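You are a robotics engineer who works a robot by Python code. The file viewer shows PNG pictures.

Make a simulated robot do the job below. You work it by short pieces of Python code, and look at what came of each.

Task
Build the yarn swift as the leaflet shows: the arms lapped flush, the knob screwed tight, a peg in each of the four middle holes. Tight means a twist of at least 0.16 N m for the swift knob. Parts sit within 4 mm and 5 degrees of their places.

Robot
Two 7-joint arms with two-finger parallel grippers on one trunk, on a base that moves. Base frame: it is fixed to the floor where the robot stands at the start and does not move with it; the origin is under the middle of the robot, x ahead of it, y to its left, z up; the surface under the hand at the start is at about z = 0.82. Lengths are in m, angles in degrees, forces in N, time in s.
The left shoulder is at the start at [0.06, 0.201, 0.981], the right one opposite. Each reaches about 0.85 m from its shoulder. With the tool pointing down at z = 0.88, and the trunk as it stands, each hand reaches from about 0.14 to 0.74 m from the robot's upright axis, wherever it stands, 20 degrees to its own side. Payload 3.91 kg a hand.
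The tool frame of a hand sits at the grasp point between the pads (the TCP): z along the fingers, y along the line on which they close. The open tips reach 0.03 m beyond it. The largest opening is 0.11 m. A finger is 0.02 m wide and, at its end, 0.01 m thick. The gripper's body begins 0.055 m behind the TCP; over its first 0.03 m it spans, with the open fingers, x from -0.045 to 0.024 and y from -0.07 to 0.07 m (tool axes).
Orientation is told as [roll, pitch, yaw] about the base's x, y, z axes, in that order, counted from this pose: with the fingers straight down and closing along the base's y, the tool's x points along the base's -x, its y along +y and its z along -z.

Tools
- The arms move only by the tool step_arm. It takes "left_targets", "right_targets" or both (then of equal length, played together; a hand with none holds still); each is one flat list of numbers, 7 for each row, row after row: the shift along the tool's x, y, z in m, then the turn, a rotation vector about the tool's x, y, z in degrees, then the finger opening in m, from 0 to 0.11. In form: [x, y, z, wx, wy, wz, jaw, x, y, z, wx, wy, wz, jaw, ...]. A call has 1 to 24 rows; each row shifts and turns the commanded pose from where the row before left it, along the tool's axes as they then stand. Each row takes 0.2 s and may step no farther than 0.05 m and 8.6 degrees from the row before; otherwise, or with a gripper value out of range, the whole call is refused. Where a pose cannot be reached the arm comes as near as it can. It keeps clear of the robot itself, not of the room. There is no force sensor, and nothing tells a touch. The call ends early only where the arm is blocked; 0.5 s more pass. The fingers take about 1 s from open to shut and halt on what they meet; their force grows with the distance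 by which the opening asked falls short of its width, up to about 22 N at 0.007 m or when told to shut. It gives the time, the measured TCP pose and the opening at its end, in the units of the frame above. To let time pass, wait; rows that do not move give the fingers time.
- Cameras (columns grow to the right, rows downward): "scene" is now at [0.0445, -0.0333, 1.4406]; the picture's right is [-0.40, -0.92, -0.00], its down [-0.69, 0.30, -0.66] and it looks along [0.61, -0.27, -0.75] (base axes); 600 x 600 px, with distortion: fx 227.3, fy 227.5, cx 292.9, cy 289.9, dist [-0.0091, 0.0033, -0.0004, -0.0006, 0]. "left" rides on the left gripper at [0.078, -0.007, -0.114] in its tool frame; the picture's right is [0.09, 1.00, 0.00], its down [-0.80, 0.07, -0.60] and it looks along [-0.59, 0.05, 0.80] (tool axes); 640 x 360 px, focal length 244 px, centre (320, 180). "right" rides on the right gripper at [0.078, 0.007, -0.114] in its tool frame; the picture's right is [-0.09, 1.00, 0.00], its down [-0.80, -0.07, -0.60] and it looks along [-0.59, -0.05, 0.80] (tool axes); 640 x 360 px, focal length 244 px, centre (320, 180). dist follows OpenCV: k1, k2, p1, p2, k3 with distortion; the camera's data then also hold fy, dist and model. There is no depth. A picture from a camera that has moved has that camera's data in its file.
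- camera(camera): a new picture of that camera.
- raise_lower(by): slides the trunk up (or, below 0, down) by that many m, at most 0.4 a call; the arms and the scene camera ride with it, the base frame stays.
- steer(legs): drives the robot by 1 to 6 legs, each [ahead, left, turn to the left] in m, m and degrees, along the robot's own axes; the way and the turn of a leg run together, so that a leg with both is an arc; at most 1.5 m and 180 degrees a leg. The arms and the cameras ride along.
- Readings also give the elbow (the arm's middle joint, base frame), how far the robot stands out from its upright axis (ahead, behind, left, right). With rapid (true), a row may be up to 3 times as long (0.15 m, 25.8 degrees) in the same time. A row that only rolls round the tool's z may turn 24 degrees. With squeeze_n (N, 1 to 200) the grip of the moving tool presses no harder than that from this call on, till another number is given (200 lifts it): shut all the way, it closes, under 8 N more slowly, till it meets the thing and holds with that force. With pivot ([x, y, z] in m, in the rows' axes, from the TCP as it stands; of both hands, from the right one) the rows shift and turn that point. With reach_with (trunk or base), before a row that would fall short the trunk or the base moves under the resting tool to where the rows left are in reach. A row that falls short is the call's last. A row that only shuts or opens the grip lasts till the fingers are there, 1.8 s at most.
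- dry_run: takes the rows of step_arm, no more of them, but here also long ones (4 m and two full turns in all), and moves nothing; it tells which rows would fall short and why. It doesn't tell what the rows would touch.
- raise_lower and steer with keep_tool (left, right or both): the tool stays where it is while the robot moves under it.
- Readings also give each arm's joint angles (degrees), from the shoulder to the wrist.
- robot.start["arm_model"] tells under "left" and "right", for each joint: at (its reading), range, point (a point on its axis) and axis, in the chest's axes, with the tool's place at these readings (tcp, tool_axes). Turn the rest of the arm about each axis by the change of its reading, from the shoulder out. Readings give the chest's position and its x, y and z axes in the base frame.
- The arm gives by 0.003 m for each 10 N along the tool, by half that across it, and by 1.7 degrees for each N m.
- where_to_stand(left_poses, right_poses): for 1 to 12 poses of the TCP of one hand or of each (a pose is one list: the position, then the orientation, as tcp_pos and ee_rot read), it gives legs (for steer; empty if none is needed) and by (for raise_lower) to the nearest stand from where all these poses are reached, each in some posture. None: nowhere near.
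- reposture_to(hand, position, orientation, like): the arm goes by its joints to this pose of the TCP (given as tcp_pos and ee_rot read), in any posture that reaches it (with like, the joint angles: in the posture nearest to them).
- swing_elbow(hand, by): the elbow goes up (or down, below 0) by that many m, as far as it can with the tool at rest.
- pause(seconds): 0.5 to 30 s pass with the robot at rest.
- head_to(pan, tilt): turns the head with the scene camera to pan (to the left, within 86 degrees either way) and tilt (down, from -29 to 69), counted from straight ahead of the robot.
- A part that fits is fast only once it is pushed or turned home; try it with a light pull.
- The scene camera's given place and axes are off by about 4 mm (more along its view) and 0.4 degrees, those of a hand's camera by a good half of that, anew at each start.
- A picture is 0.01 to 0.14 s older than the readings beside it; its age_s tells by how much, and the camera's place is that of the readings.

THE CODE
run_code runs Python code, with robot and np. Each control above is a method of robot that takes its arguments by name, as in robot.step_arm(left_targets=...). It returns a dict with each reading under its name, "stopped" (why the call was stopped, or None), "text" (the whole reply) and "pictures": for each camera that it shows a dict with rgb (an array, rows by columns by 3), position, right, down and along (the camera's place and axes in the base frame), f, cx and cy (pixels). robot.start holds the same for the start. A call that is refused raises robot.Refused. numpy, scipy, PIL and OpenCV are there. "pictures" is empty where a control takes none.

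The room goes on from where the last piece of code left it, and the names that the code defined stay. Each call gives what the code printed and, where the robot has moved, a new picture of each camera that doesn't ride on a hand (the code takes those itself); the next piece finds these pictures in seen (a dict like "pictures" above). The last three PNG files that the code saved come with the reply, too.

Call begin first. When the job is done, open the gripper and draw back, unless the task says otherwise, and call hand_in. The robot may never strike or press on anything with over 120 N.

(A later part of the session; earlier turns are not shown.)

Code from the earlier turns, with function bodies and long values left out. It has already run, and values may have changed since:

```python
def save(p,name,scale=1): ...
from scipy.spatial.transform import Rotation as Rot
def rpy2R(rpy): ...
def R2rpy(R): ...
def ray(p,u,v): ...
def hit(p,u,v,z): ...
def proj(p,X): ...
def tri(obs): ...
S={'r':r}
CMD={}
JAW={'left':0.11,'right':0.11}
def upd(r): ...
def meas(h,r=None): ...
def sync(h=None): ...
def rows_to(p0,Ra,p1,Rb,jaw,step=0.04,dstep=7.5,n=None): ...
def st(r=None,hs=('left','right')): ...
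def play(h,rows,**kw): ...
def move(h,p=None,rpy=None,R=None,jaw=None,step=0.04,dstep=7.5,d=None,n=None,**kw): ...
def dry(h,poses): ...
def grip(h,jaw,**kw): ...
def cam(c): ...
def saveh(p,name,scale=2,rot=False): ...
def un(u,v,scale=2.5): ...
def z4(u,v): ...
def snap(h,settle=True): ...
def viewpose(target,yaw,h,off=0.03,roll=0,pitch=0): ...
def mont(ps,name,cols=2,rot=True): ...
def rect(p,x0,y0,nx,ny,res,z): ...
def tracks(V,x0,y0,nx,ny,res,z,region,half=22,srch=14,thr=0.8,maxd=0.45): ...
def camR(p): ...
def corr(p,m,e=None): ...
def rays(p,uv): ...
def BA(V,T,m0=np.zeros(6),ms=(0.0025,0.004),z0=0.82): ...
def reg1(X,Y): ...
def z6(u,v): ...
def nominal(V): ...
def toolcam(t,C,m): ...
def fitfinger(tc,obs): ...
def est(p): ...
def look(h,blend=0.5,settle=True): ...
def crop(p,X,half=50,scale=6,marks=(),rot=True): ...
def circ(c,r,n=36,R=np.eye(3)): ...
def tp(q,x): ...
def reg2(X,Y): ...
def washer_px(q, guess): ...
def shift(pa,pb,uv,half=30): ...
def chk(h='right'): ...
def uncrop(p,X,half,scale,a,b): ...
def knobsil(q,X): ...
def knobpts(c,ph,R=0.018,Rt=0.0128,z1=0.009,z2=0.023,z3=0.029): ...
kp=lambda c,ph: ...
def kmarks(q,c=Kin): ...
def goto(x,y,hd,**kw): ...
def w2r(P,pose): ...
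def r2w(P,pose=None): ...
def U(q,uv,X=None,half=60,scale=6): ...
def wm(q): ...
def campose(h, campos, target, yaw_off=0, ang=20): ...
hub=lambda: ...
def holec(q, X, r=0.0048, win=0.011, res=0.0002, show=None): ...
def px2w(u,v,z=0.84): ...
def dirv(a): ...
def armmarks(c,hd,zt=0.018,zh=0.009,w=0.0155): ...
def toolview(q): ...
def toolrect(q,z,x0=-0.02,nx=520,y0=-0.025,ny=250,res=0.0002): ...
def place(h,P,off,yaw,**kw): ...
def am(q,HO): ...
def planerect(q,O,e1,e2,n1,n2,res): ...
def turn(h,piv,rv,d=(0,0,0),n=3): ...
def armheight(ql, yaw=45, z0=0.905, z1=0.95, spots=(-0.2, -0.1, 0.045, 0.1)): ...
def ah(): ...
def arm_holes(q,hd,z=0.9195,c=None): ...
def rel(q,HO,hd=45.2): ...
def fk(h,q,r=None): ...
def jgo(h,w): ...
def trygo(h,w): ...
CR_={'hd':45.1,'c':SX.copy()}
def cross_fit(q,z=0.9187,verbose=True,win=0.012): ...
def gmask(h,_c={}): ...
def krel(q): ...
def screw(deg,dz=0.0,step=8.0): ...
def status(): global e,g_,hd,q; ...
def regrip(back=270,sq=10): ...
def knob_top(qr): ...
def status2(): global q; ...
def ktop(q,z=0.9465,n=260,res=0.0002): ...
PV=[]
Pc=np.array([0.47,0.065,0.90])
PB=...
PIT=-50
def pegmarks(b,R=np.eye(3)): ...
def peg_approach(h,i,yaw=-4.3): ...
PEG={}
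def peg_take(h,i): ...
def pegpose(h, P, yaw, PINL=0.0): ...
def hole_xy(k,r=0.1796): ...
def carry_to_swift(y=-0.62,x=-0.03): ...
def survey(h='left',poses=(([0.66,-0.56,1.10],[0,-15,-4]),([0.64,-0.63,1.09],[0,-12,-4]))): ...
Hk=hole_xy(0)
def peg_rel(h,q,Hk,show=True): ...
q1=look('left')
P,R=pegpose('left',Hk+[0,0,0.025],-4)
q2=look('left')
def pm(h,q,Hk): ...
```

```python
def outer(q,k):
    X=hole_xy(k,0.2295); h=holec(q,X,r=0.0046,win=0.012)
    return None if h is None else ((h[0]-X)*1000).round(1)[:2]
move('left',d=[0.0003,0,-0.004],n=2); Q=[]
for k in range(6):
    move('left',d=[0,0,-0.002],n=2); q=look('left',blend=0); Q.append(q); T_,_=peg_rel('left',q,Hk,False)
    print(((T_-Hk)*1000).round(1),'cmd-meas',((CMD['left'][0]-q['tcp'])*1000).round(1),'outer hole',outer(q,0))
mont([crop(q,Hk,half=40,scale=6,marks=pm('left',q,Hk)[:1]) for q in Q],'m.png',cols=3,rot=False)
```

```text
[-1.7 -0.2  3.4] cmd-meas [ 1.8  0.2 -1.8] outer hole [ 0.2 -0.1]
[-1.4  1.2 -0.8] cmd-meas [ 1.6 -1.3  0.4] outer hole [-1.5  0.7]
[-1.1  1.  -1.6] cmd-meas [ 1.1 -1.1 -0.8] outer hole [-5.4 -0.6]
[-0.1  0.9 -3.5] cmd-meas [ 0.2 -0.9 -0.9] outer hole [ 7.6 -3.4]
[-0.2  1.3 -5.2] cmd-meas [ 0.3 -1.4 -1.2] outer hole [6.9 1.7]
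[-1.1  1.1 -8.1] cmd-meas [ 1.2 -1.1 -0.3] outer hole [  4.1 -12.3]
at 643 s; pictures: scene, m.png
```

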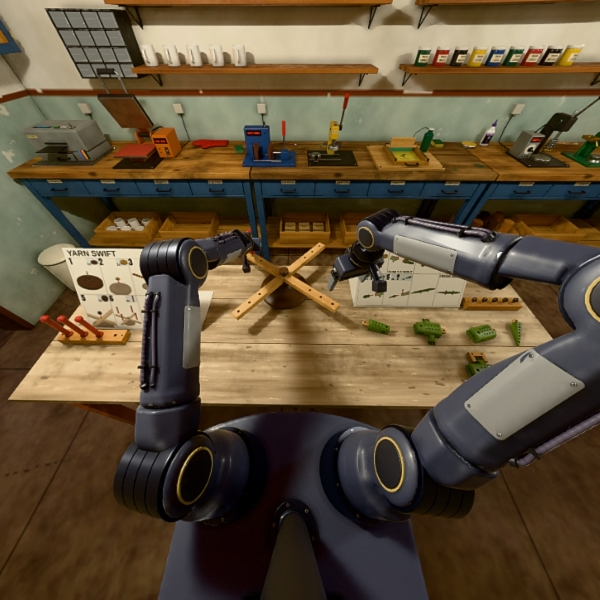

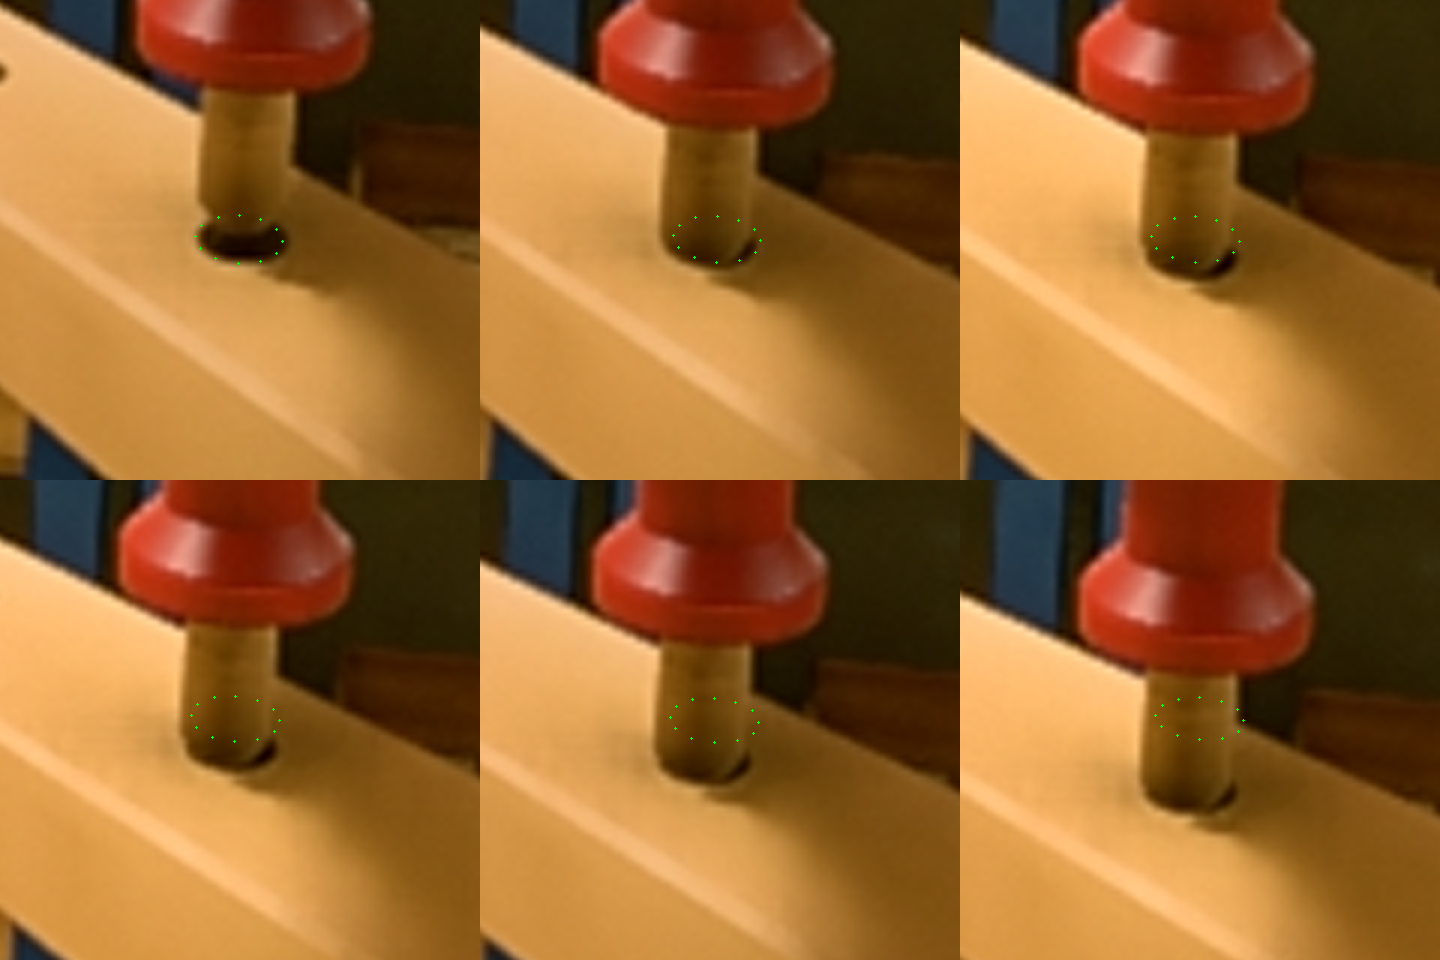

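```python
Q=[]
def pstat():
    global q
    q=look('left',blend=0); Q.append(q); T_,_=peg_rel('left',q,Hk,False)
    print(((T_-Hk)*1000).round(1),'cmd-meas',((CMD['left'][0]-q['tcp'])*1000).round(1))
move('left',d=[0,0,0.005],n=4); pstat()
move('left',d=[0.0003,-0.001,0],n=2); pstat()
move('left',d=[0.0,-0.0008,0],n=2); pstat()
mont([crop(q,Hk,half=40,scale=7,marks=pm('left',q,Hk)[:1]) for q in Q],'m.png',cols=3,rot=False)
```

```text
[-0.6  0.8 -1.9] cmd-meas [ 0.6 -0.9 -1.5]
[-0.  -1.  -2.6] cmd-meas [ 0.4 -0.1 -0.8]
[-0.2 -0.9 -2.7] cmd-meas [ 0.6 -0.9 -0.8]
at 647 s; pictures: scene, m.png
```

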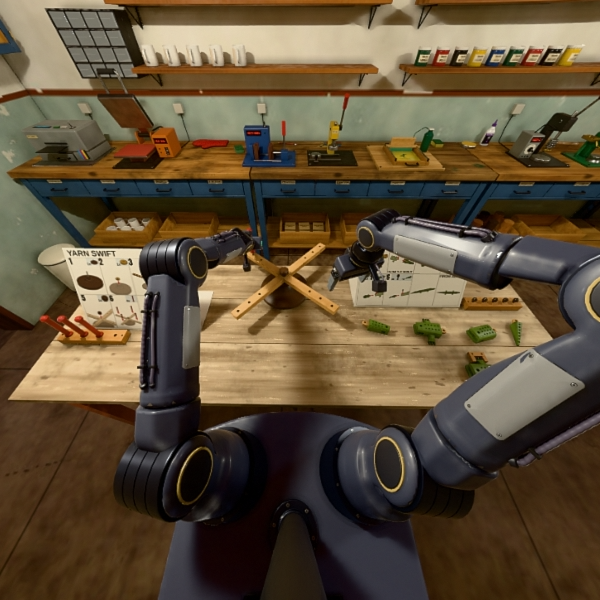

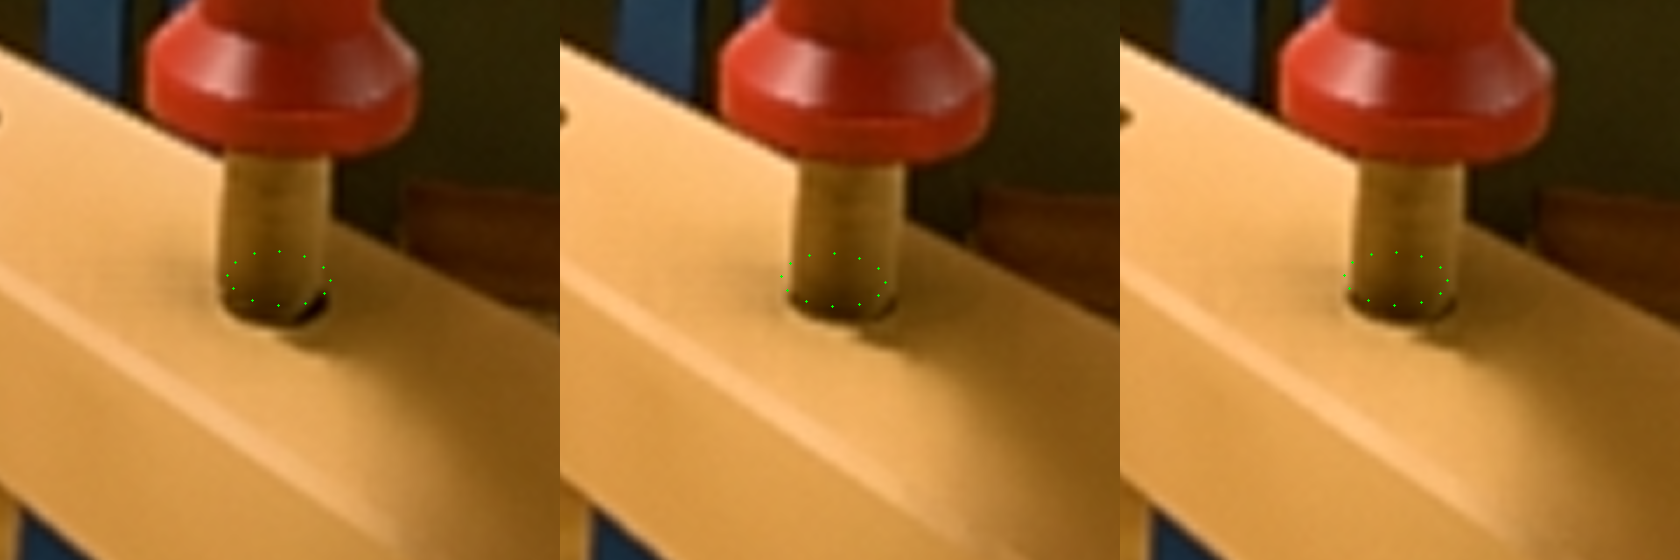

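```python
Xs=hole_xy(2,0.205)
move('right',[Xs[0]-0.01,Xs[1]-0.01,1.03],[0,0,45],jaw=0.0,step=0.03); qr=look('right'); print(cross_fit(qr,win=0.012)); 
move('right',[Xs[0],Xs[1],0.965],[0,0,45],step=0.015); qr=look('right'); print(qr['tcp'])
Q=[]
for z in (0.953,0.951,0.949):
    move('right',[Xs[0],Xs[1],z],step=0.002); qr=look('right',blend=0); print('right',qr['tcp']); pstat()
mont([crop(q,Hk,half=40,scale=7,marks=pm('left',q,Hk)[:1]) for q in Q],'m.png',cols=3,rot=False)
saveh(qr,'r.png',1.5,rot=True)
```

```text
n 2 centre [ 0.6207 -0.6212] hd 47.18 ztop 0.937 res 0.0 (array([ 0.6207, -0.6212]), np.float64(47.18434623954263), np.float64(0.9369946329239079))
[ 0.4918 -0.77    0.9651]
right [ 0.4901 -0.768   0.9536]
[-0.1 -1.9 -2.4] cmd-meas [ 0.6 -0.  -1.1]
right [ 0.4897 -0.7679  0.9518]
[-0.1 -1.9 -2.4] cmd-meas [ 0.6 -0.  -1.1]
right [ 0.4901 -0.7673  0.9498]
[-0.3 -1.9 -2.4] cmd-meas [ 0.6  0.  -1.1]
at 657 s; pictures: scene, m.png, r.png
```

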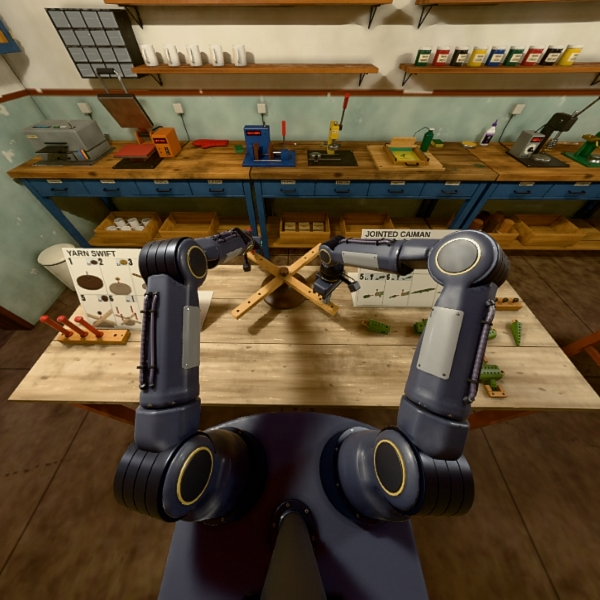

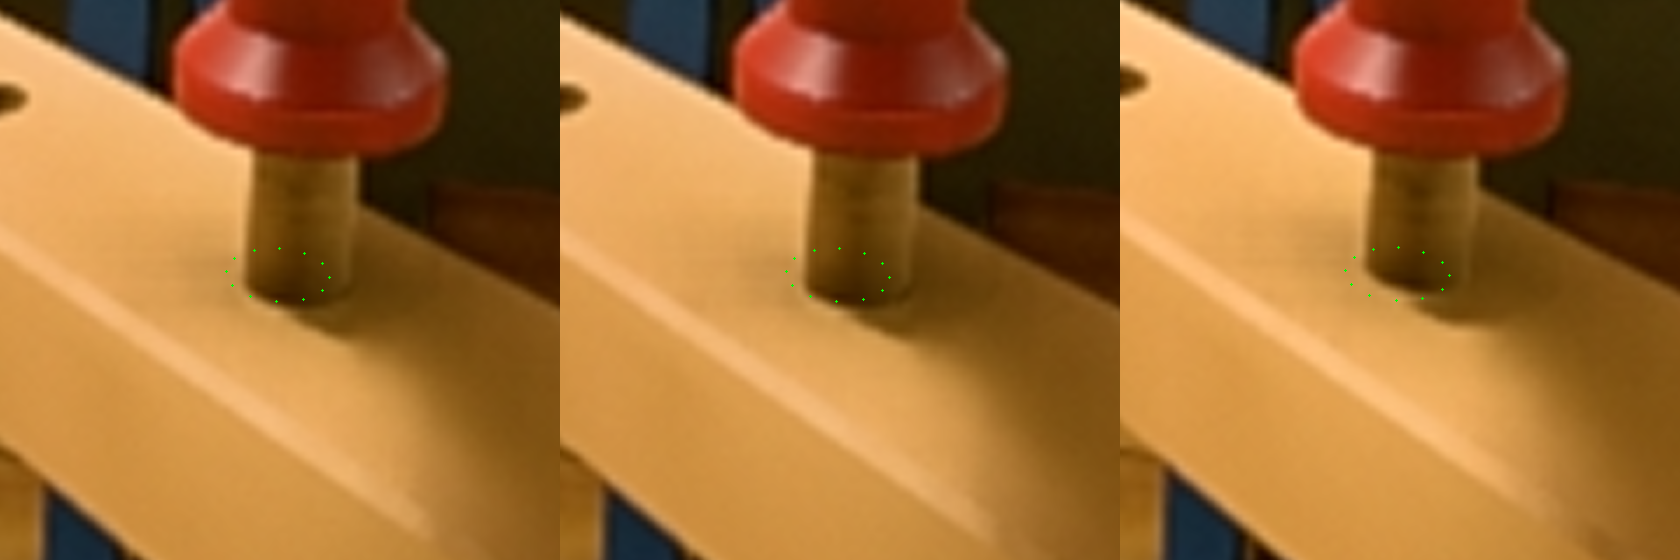

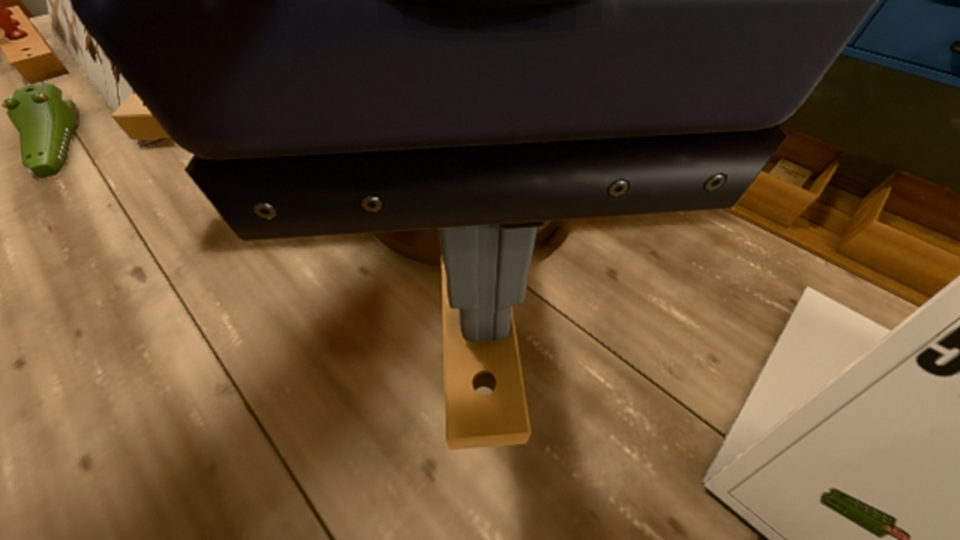

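```python
Q=[]
for dz in [0.002,0.003,0.003,0.003,0.002,0.002]:
    move('left',d=[0,0,-dz],n=3); pstat(); print('   right z',S['r']['right_tcp_pos'][2],'outer',outer(q,0))
    if q['tcp'][2]-CMD['left'][0][2]>0.0035: break
mont([crop(q,Hk,half=40,scale=6,marks=pm('left',q,Hk)[:1]) for q in Q],'m.png',cols=3,rot=False)
```

```text
[-0.4 -0.7 -4.5] cmd-meas [ 0.8 -1.2 -0.9]
   right z 0.9499 outer [ 3.2 -0.7]
[-0.5 -0.1 -6.4] cmd-meas [ 0.8 -1.9 -2. ]
   right z 0.9499 outer [4.5 0. ]
[ -0.9  -0.7 -10.2] cmd-meas [ 1.2 -1.1 -1.3]
   right z 0.9499 outer [2.6 0.1]
[ -1.2  -0.5 -13.7] cmd-meas [ 1.7 -1.3 -0.8]
   right z 0.9499 outer [2.7 0. ]
[ -1.1  -0.7 -16.3] cmd-meas [ 1.5 -1.1 -0.2]
   right z 0.9499 outer [ 2.2 -0.2]
[ -1.1  -0.3 -18.1] cmd-meas [ 1.7 -1.5 -0.4]
   right z 0.9503 outer [-0.8 -0.1]
at 666 s; pictures: scene, m.png
```

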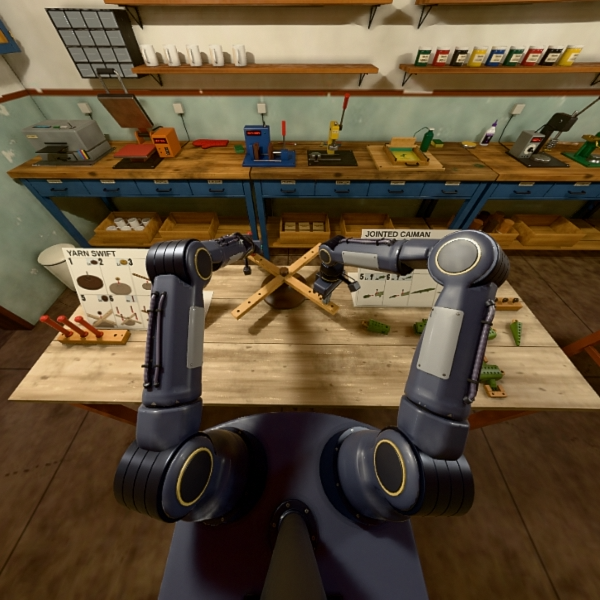

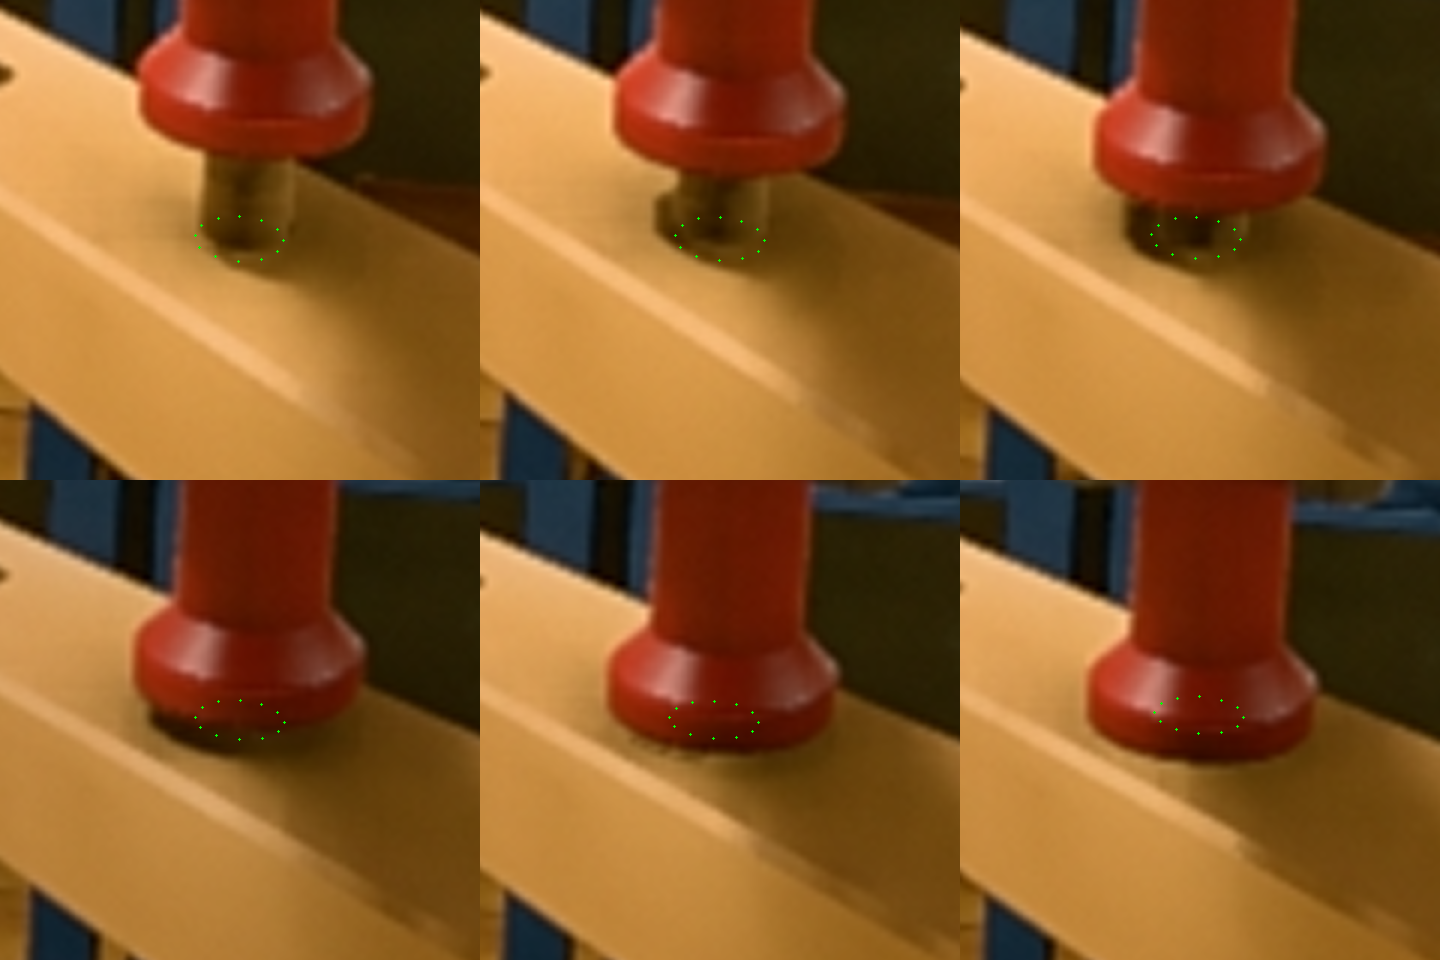

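```python
Q=[]
move('left',d=[0,0,-0.002],n=2); pstat(); print('   right z',S['r']['right_tcp_pos'][2],'outer',outer(q,0))
move('left',d=[0,0,-0.002],n=2); pstat(); print('   right z',S['r']['right_tcp_pos'][2],'outer',outer(q,0))
move('left',d=[0,0,0.0035],n=2); pstat()
grip('left',0.02); grip('left',0.045); pstat()
move('left',d=-0.03*dirv(-4)+[0,0,0.005],step=0.01); move('left',d=-0.04*dirv(-4)+[0,0,0.03],step=0.02); pstat()
move('right',d=[0,0,0.01],step=0.004); move('right',d=[0,0,0.08],step=0.03); pstat()
mont([crop(q,Hk,half=40,scale=6,marks=pm('left',q,Hk)[:1]) for q in Q],'m.png',cols=3,rot=False)
```

```text
[ -1.1  -0.4 -18.4] cmd-meas [ 1.7 -1.5 -2.1]
   right z 0.9522 outer [-1.8 -0.3]
[ -0.4  -0.3 -18.8] cmd-meas [ 1.2 -1.5 -3.6]
   right z 0.9526 outer [-2.4 -0.7]
[ -0.7  -0.9 -17.8] cmd-meas [ 1.1 -0.9 -1.2]
[ -0.8  -1.1 -18.1] cmd-meas [ 1.8 -0.8 -0.7]
[-71.1   6.4  15.7] cmd-meas [ 2.3 -3.4  0.4]
[-71.1   6.3  15.8] cmd-meas [ 2.2 -3.3  0.4]
at 677 s; pictures: scene, m.png
```

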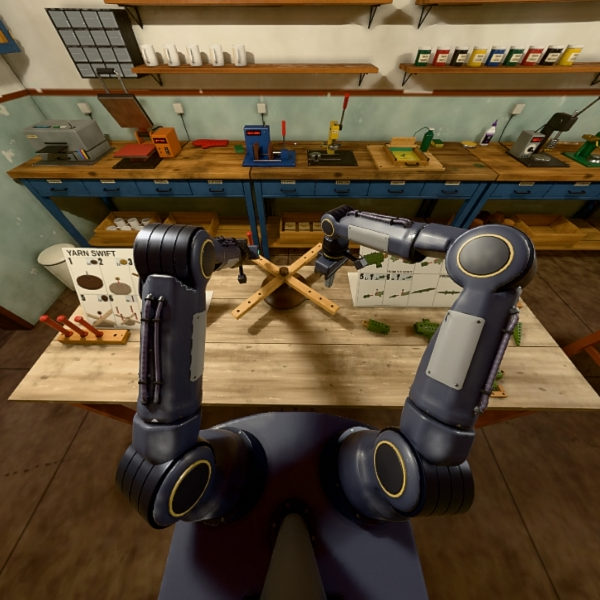

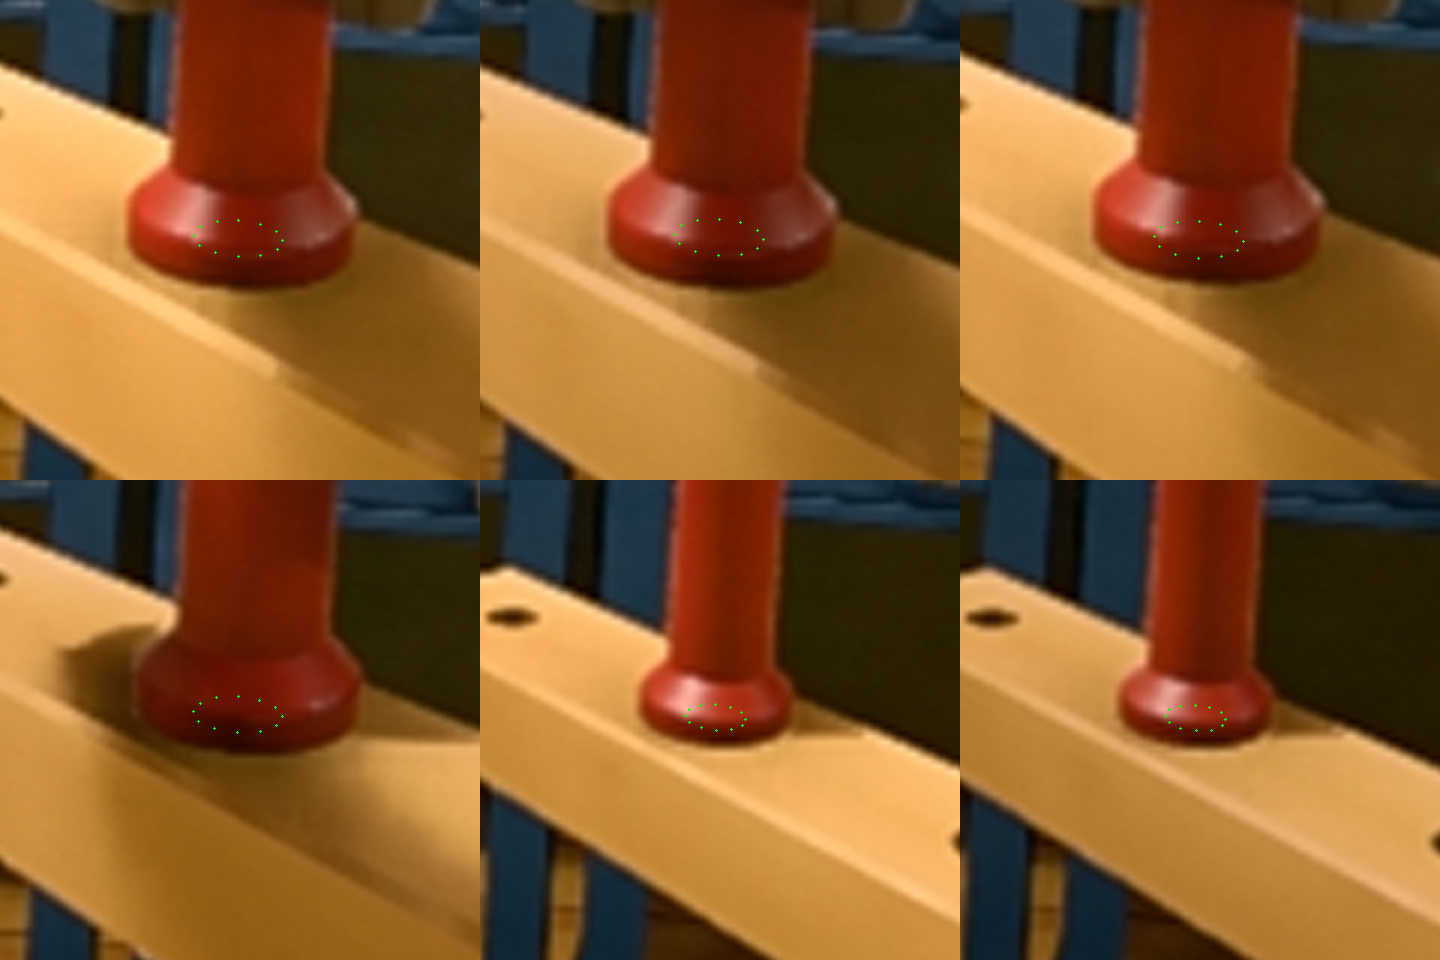

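```python
def park():
    for h,sg in (('left',1),('right',-1)):
        P=r2w([0.47,sg*0.2,1.09]); move(h,P,[0,-25,-4],step=0.03,jaw=JAW[h])
    print(S['r']['left_joint angles'],S['r']['right_joint angles'])
move('left',d=[-0.05,0,0.07],step=0.025); move('right',d=[-0.02,-0.01,0.04]); park()
r=goto(-0.16,-0.61,-4.2)
if not r['stopped']: r=goto(-0.115,0.20,-4.2)
move('right',[0.44,0.06,1.05],[0,-8,-4],jaw=0.07); pv=look('right'); print(S['r']['right_joint angles'])
def screws(q):
    out=[]
    for X in (np.array([0.4614,0.1718,0.848]),np.array([0.4449,-0.0405,0.848])):
        h=holec(q,X,r=0.0028,win=0.008); out.append(None if h is None else ((h[0]-X)[:2]*1000).round(1))
    return out
print('rack screws now',screws(pv),'before',screws(PV[2]),screws(PV[0]))
Xr=np.array([0.4458,-0.0165,0.848]); print('empty hole',holec(pv,Xr,r=0.0048,win=0.011))
save(crop(pv,Pc,half=120,scale=4,marks=sum([pegmarks(PB[i]) for i in range(3)],[])),'m.png')
```

```text
[-20.8, 11.0, -11.9, 112.0, -32.5, 38.7, 27.1] [3.5, 11.9, 16.4, 111.7, -41.2, 42.0, 35.5]
None [-0.157, -0.6092, -3.9] 0.0449 0.0
None [-0.1167, 0.1887, -4.1] 0.0449 0.0
[-7.6, 43.2, 17.4, 76.3, -36.9, 65.9, 35.7]
rack screws now [array([ 0.3, -1.3]), array([ 0. , -0.3])] before [array([0.3, 0.1]), array([0.1, 0.3])] [array([-0.5, -0.5]), array([-0.7, -0.1])]
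empty hole (array([ 0.4466, -0.0168,  0.848 ]), np.float64(0.00487044357209525))
at 691 s; pictures: scene, m.png
```

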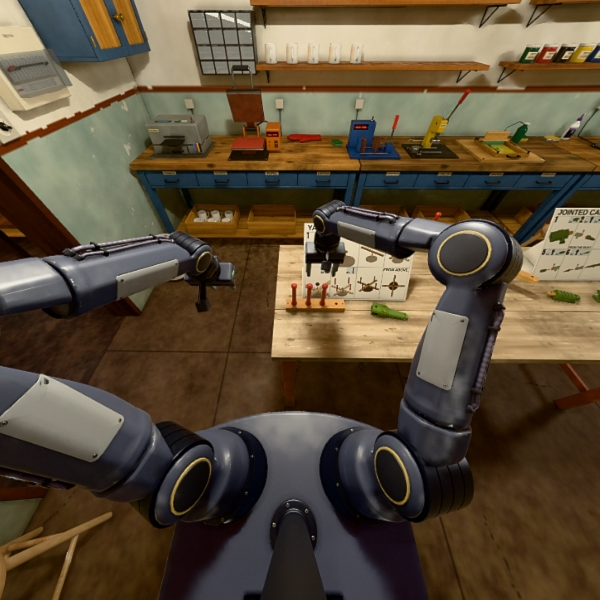

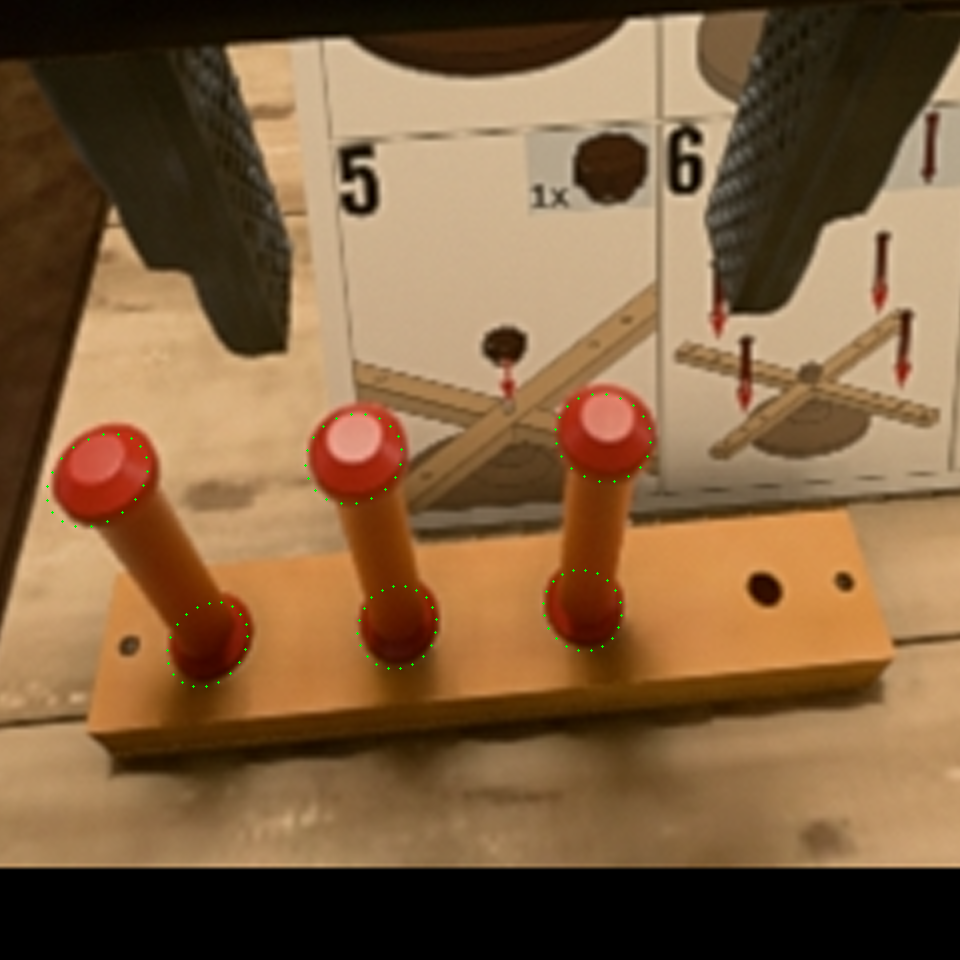

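```python
PB0=[p.copy() for p in PB]
PB=[p+np.array([0.0006,-0.0004,0]) for p in PB0]
move('right',[0.38,0.04,1.04],[0,-25,-4])
peg_approach('right',2); os_=__import__('os'); os_.rename('m.png','l.png')
q=look('right',blend=0,settle=False); T_=toolview(q)
print('peg in tool',q['R'].T@(PB[2]-q['tcp']))
```

```text
[ 0.0002 -0.0009  0.0011] [-9.3, 53.7, 0.3, 110.5, -146.5, 39.4, 143.3]
peg in tool [0.0331 0.0011 0.0376]
at 698 s; pictures: scene, l.png
```

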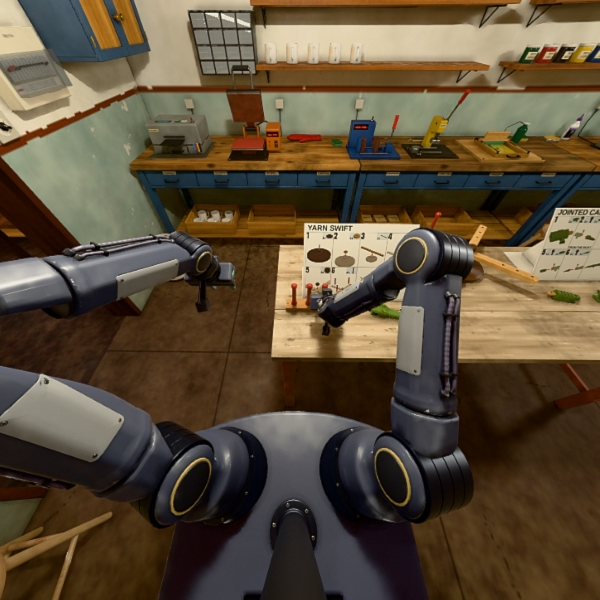

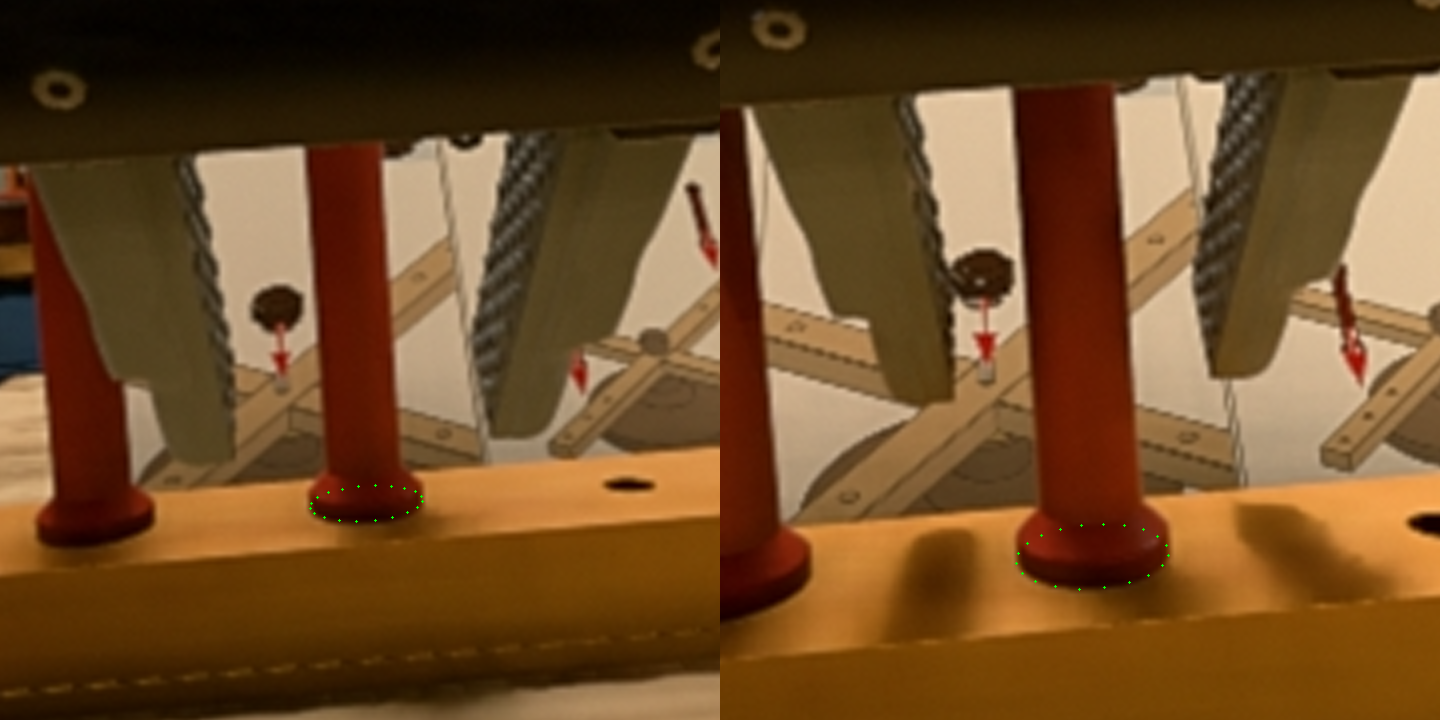

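```python
move('right',d=[0,0.0007,0],n=1)
peg_take('right',2)
move('right',d=[-0.03,0,0.04],step=0.02); move('right',[0.40,0.0,1.07],step=0.02); chk(); st(hs=['right'])
```

```text
0.0152 [ 0.033  -0.0003  0.038 ] [-0.7649  0.0052 -0.6442]
cmd-meas [ 0.     -0.0002 -0.0003]
0.0152 cmd-meas [ 0.0003 -0.0008 -0.0005]
right open 0.0152 [0.3986, 0.0023, 1.0704]
right [0.3986, 0.0023, 1.0704] [0.5, -49.8, -4.6] open 0.0152 q [-24.5, 21.5, -11.7, 119.2, -110.1, 21.7, 108.8] | cmd-meas mm [ 1.4 -2.3 -0.4]
at 707 s; pictures: scene, m.png
```

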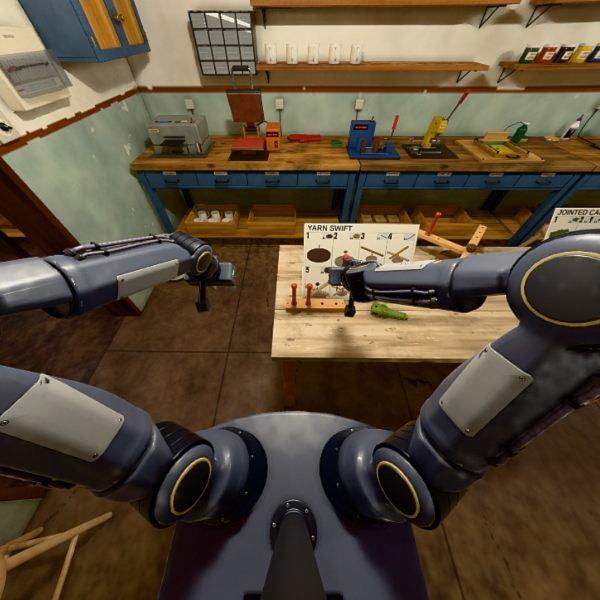

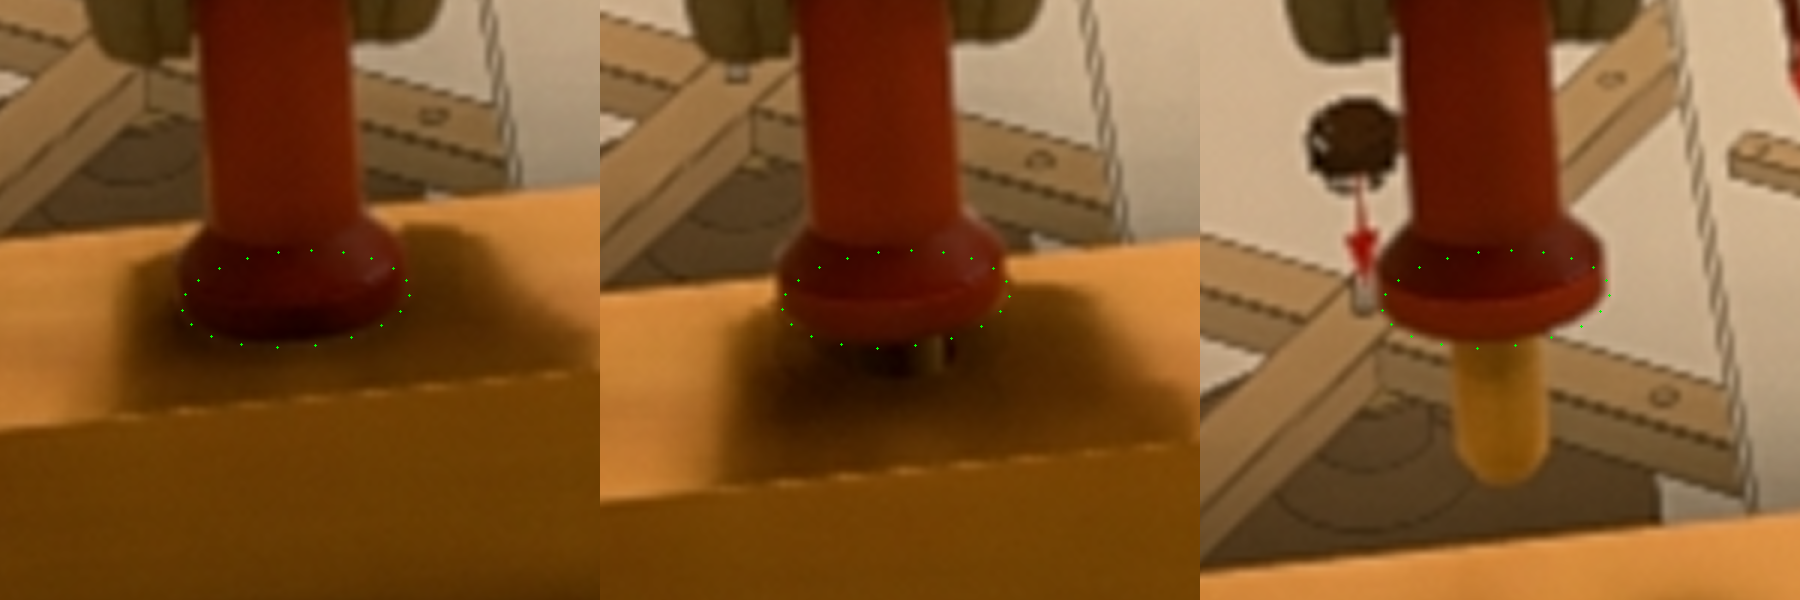

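```python
r=goto(-0.165,-0.595,-4.2)
if not r['stopped']: r=goto(-0.03,-0.605,-4.2)
chk()
qq=survey('right',poses=(([0.62,-0.71,1.11],[0,-18,-4]),([0.66,-0.69,1.10],[0,-15,-4])))
print(S['r']['right_joint angles']); saveh(qq,'r.png',2,rot=True)
```

```text
None [-0.1672, -0.5762, -4.6] 0.0449 0.0152
None [-0.029, -0.6045, -4.7] 0.0449 0.0152
right open 0.0152 [0.4882, -0.7981, 1.0699]
too few holes 0

n 3 centre [ 0.6285 -0.6332] hd 45.44 ztop 0.9293 res 1.29 
{'hd': 45.43637471638315, 'c': array([ 0.6285, -0.6332])}
[-19.0, 65.9, 10.8, 26.9, -34.1, 81.9, 23.1]
at 717 s; pictures: scene, r.png
```

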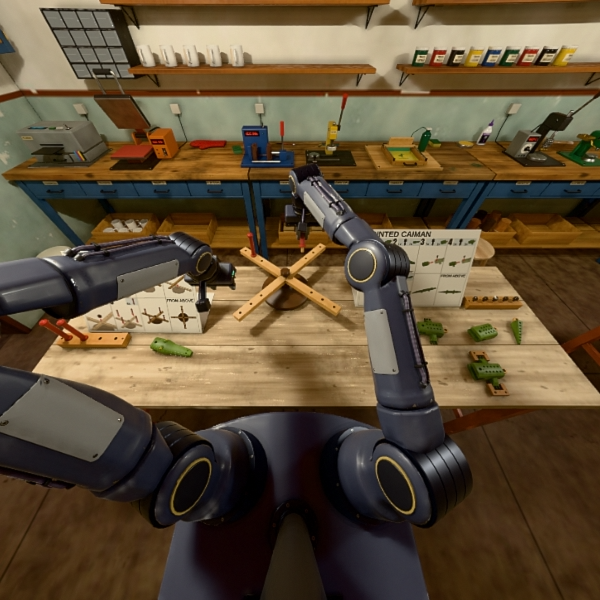

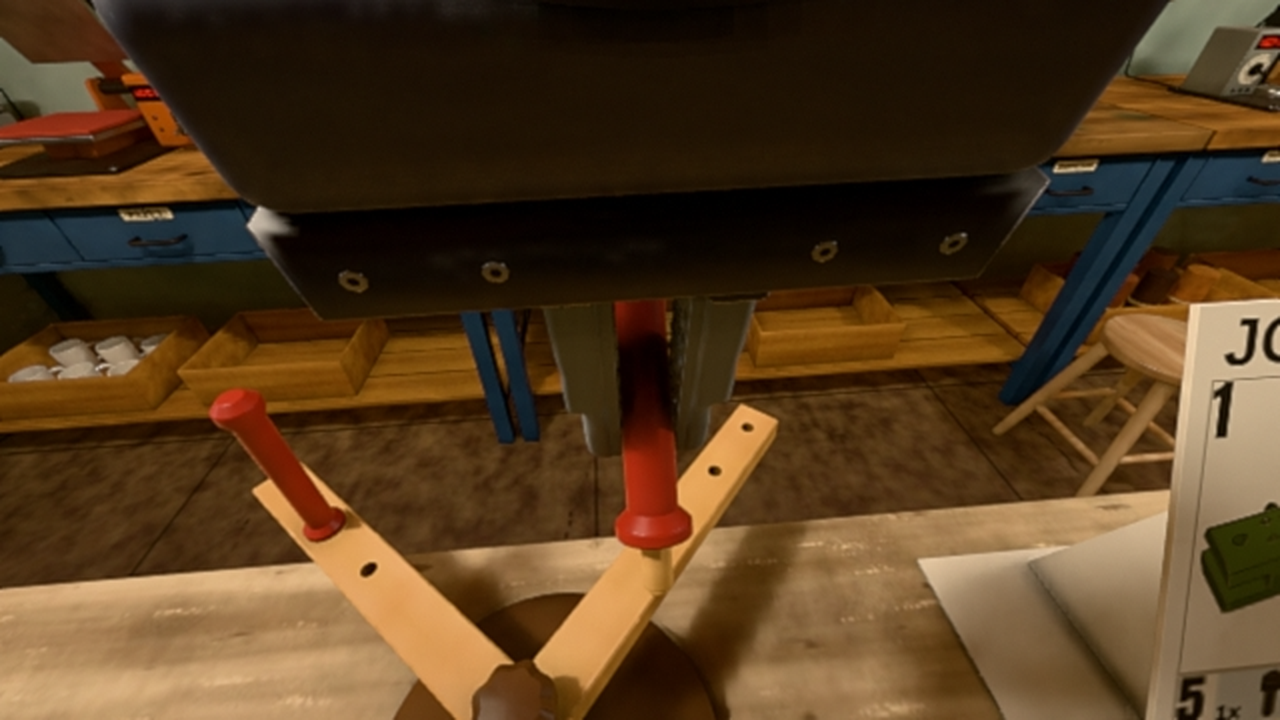

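```python
CR_['hd']=45.1; CR_['c']=np.array([0.6350,-0.6248])
def list_holes(q,z=0.9187,win=0.014):
    out={}
    for k in range(4):
        for s in (0.1297,0.1796,0.2295):
            X=np.array([*CR_['c'],z])+s*dirv(CR_['hd']+90*k)
            if (X-q['position'])@q['along']<0.03: continue
            h=holec(q,X,r=0.0046,win=win)
            if h is not None and 0.0038<h[1]<0.0053: out[(k,s)]=h[0]; print((k,s),((h[0]-X)[:2]*1000).round(1),round(h[1]*2000,1),end='; ')
    print(); return out
LV=[qq]; 
move('right',[0.66,-0.79,1.09],[0,-15,-4],step=0.03); LV.append(look('right'))
move('right',[0.60,-0.63,1.13],[0,-5,-4],step=0.03); LV.append(look('right'))
HL=[list_holes(x) for x in LV]
for key in sorted(set().union(*HL)):
    o=[(x,*proj(x,h[key])) for x,h in zip(LV,HL) if key in h]
    if len(o)>1: print(key,tri(o))
mont([np.ascontiguousarray(rect(x,0.42,-0.84,540,540,0.0008,0.9187)[0].transpose(1,0,2)[::-1,::-1]) for x in LV],'m.png',cols=3,rot=False)
```

```text
(0, 0.1297) [-0.  -1.2] 8.7; (0, 0.1796) [2.5 2. ] 9.9; (0, 0.2295) [ 1.4 -0.2] 9.9; (3, 0.1796) [-2.1 -1.7] 8.3; (3, 0.2295) [-2.3 -1.9] 8.3; 
(0, 0.1297) [ 0.8 -1.2] 8.8; (0, 0.1796) [ 4.2 -0.7] 9.1; (3, 0.1297) [-0.7 -2. ] 8.6; (3, 0.1796) [-1.  -2.3] 8.4; (3, 0.2295) [ 6.3 -9.8] 8.7; 
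(2, 0.1297) [-1.8  0. ] 9.3; (3, 0.1297) [-2.3 -1.2] 8.2; (3, 0.1796) [-3.1 -1.3] 7.9; (3, 0.2295) [-4.  -1.1] 7.8; 
(0, 0.1297) (array([ 0.7273, -0.5338,  0.9182]), [array([-0. ,  0.3]), array([ 0.1, -0.4])])
(0, 0.1796) (array([ 0.7718, -0.4897,  0.9103]), [array([-0.1,  0.6]), array([ 0.1, -0.7])])
(3, 0.1297) (array([ 0.7264, -0.7181,  0.9172]), [array([-0. , -0.6]), array([0.1, 0.4])])
(3, 0.1796) (array([ 0.7613, -0.7538,  0.9172]), [array([-0.,  0.]), array([-0. , -0.7]), array([0.1, 0.5])])
(3, 0.2295) (array([ 0.8108, -0.7966,  0.904 ]), [array([-0.6,  1.3]), array([ 0.2, -3.5]), array([0.4, 1.7])])
at 721 s; pictures: scene, m.png
```

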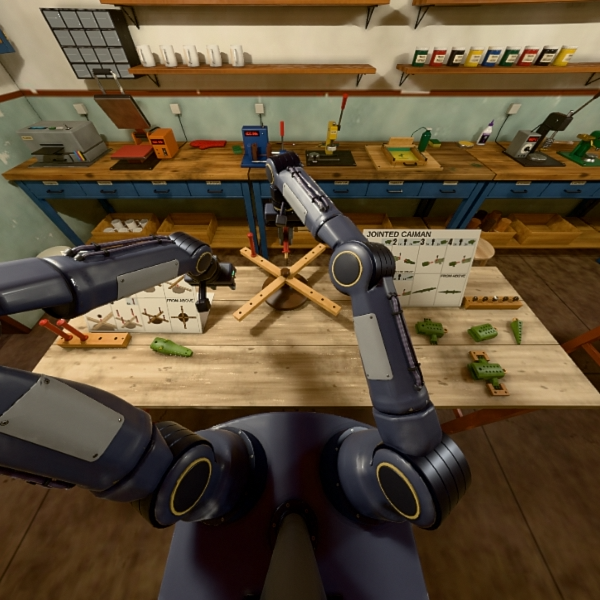

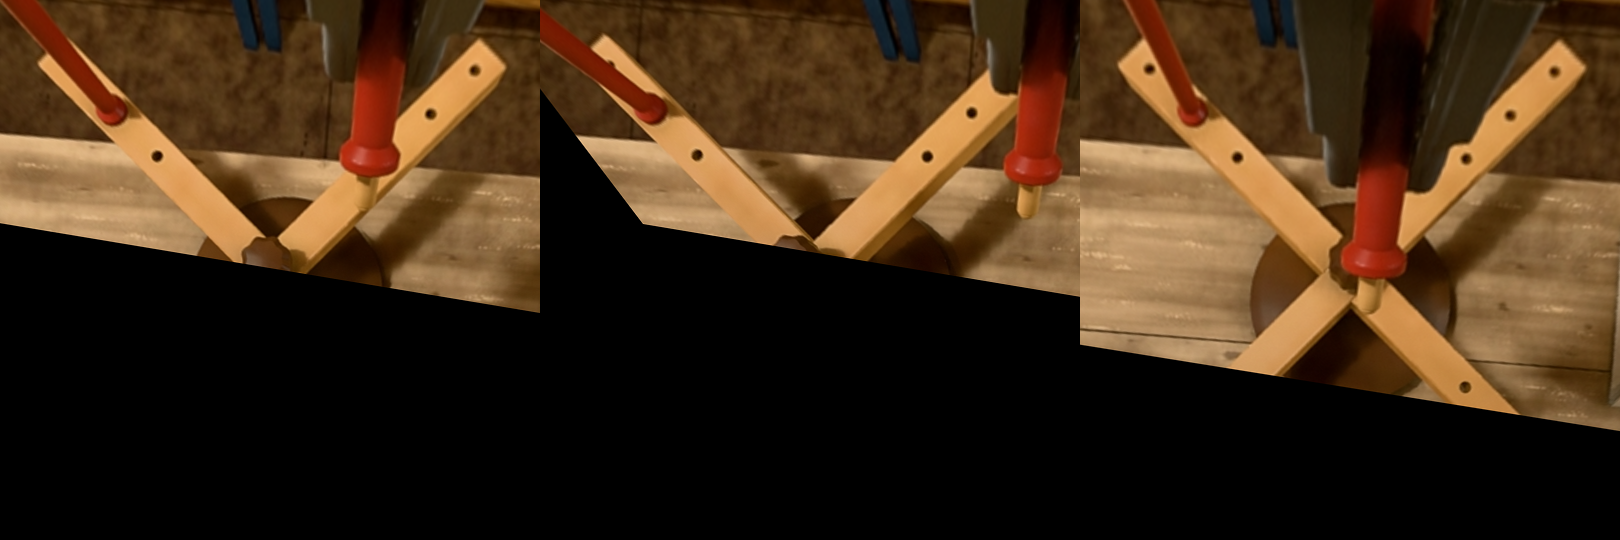

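```python
CR_['hd']=44.7; CR_['c']=np.array([0.6343,-0.6255]); Hk=np.array([0.7610,-0.7533,0.9182])
def hover(h,Hk,yaw=-4):
    P,R=pegpose(h,Hk+[0,0,0.07],yaw); move(h,P,R=R,step=0.025,dstep=6); look(h)
    P,R=pegpose(h,Hk+[0,0,0.035],yaw); move(h,P,R=R,step=0.01); q1=look(h); peg_rel(h,q1,Hk)
    P,R=pegpose(h,Hk+[0,0,0.024],yaw); move(h,P,R=R,step=0.005); q2=look(h); peg_rel(h,q2,Hk); print(S['r'][h+'_joint angles'])
    mont([crop(q,Hk+[0,0,0.012],half=45,scale=8,marks=pm(h,q,Hk)) for q in (q1,q2)],'m.png',rot=False)
move('right',[0.68,-0.74,1.10],[0,-30,-4],step=0.03)
Xs=hole_xy(1,0.205)
move('left',[Xs[0],Xs[1],1.03],[0,0,-45],jaw=0.0,step=0.03); look('left')
move('left',[Xs[0],Xs[1],0.965],step=0.015); look('left')
move('left',[Xs[0],Xs[1],0.9503],step=0.004); ql=look('left'); print(ql['tcp']); saveh(ql,'l.png',1.2,rot=True)
hover('right',Hk)
```

```text
[ 0.4904 -0.4796  0.9505]
pin-hole(model) mm [ 1.7  0.4 18.7] hole seen-model [3.1 0.2 0. ] 9.3 tilt [-0.29  0.17]
pin-hole(model) mm [ 2.4 -0.7  5.1] hole seen-model [ 2.1 -0.1  0. ] 9.3 tilt [-0.23  0.1 ]
[-14.9, 67.2, -8.4, 52.3, -52.0, 20.5, 48.1]
at 734 s; pictures: scene, l.png, m.png
```

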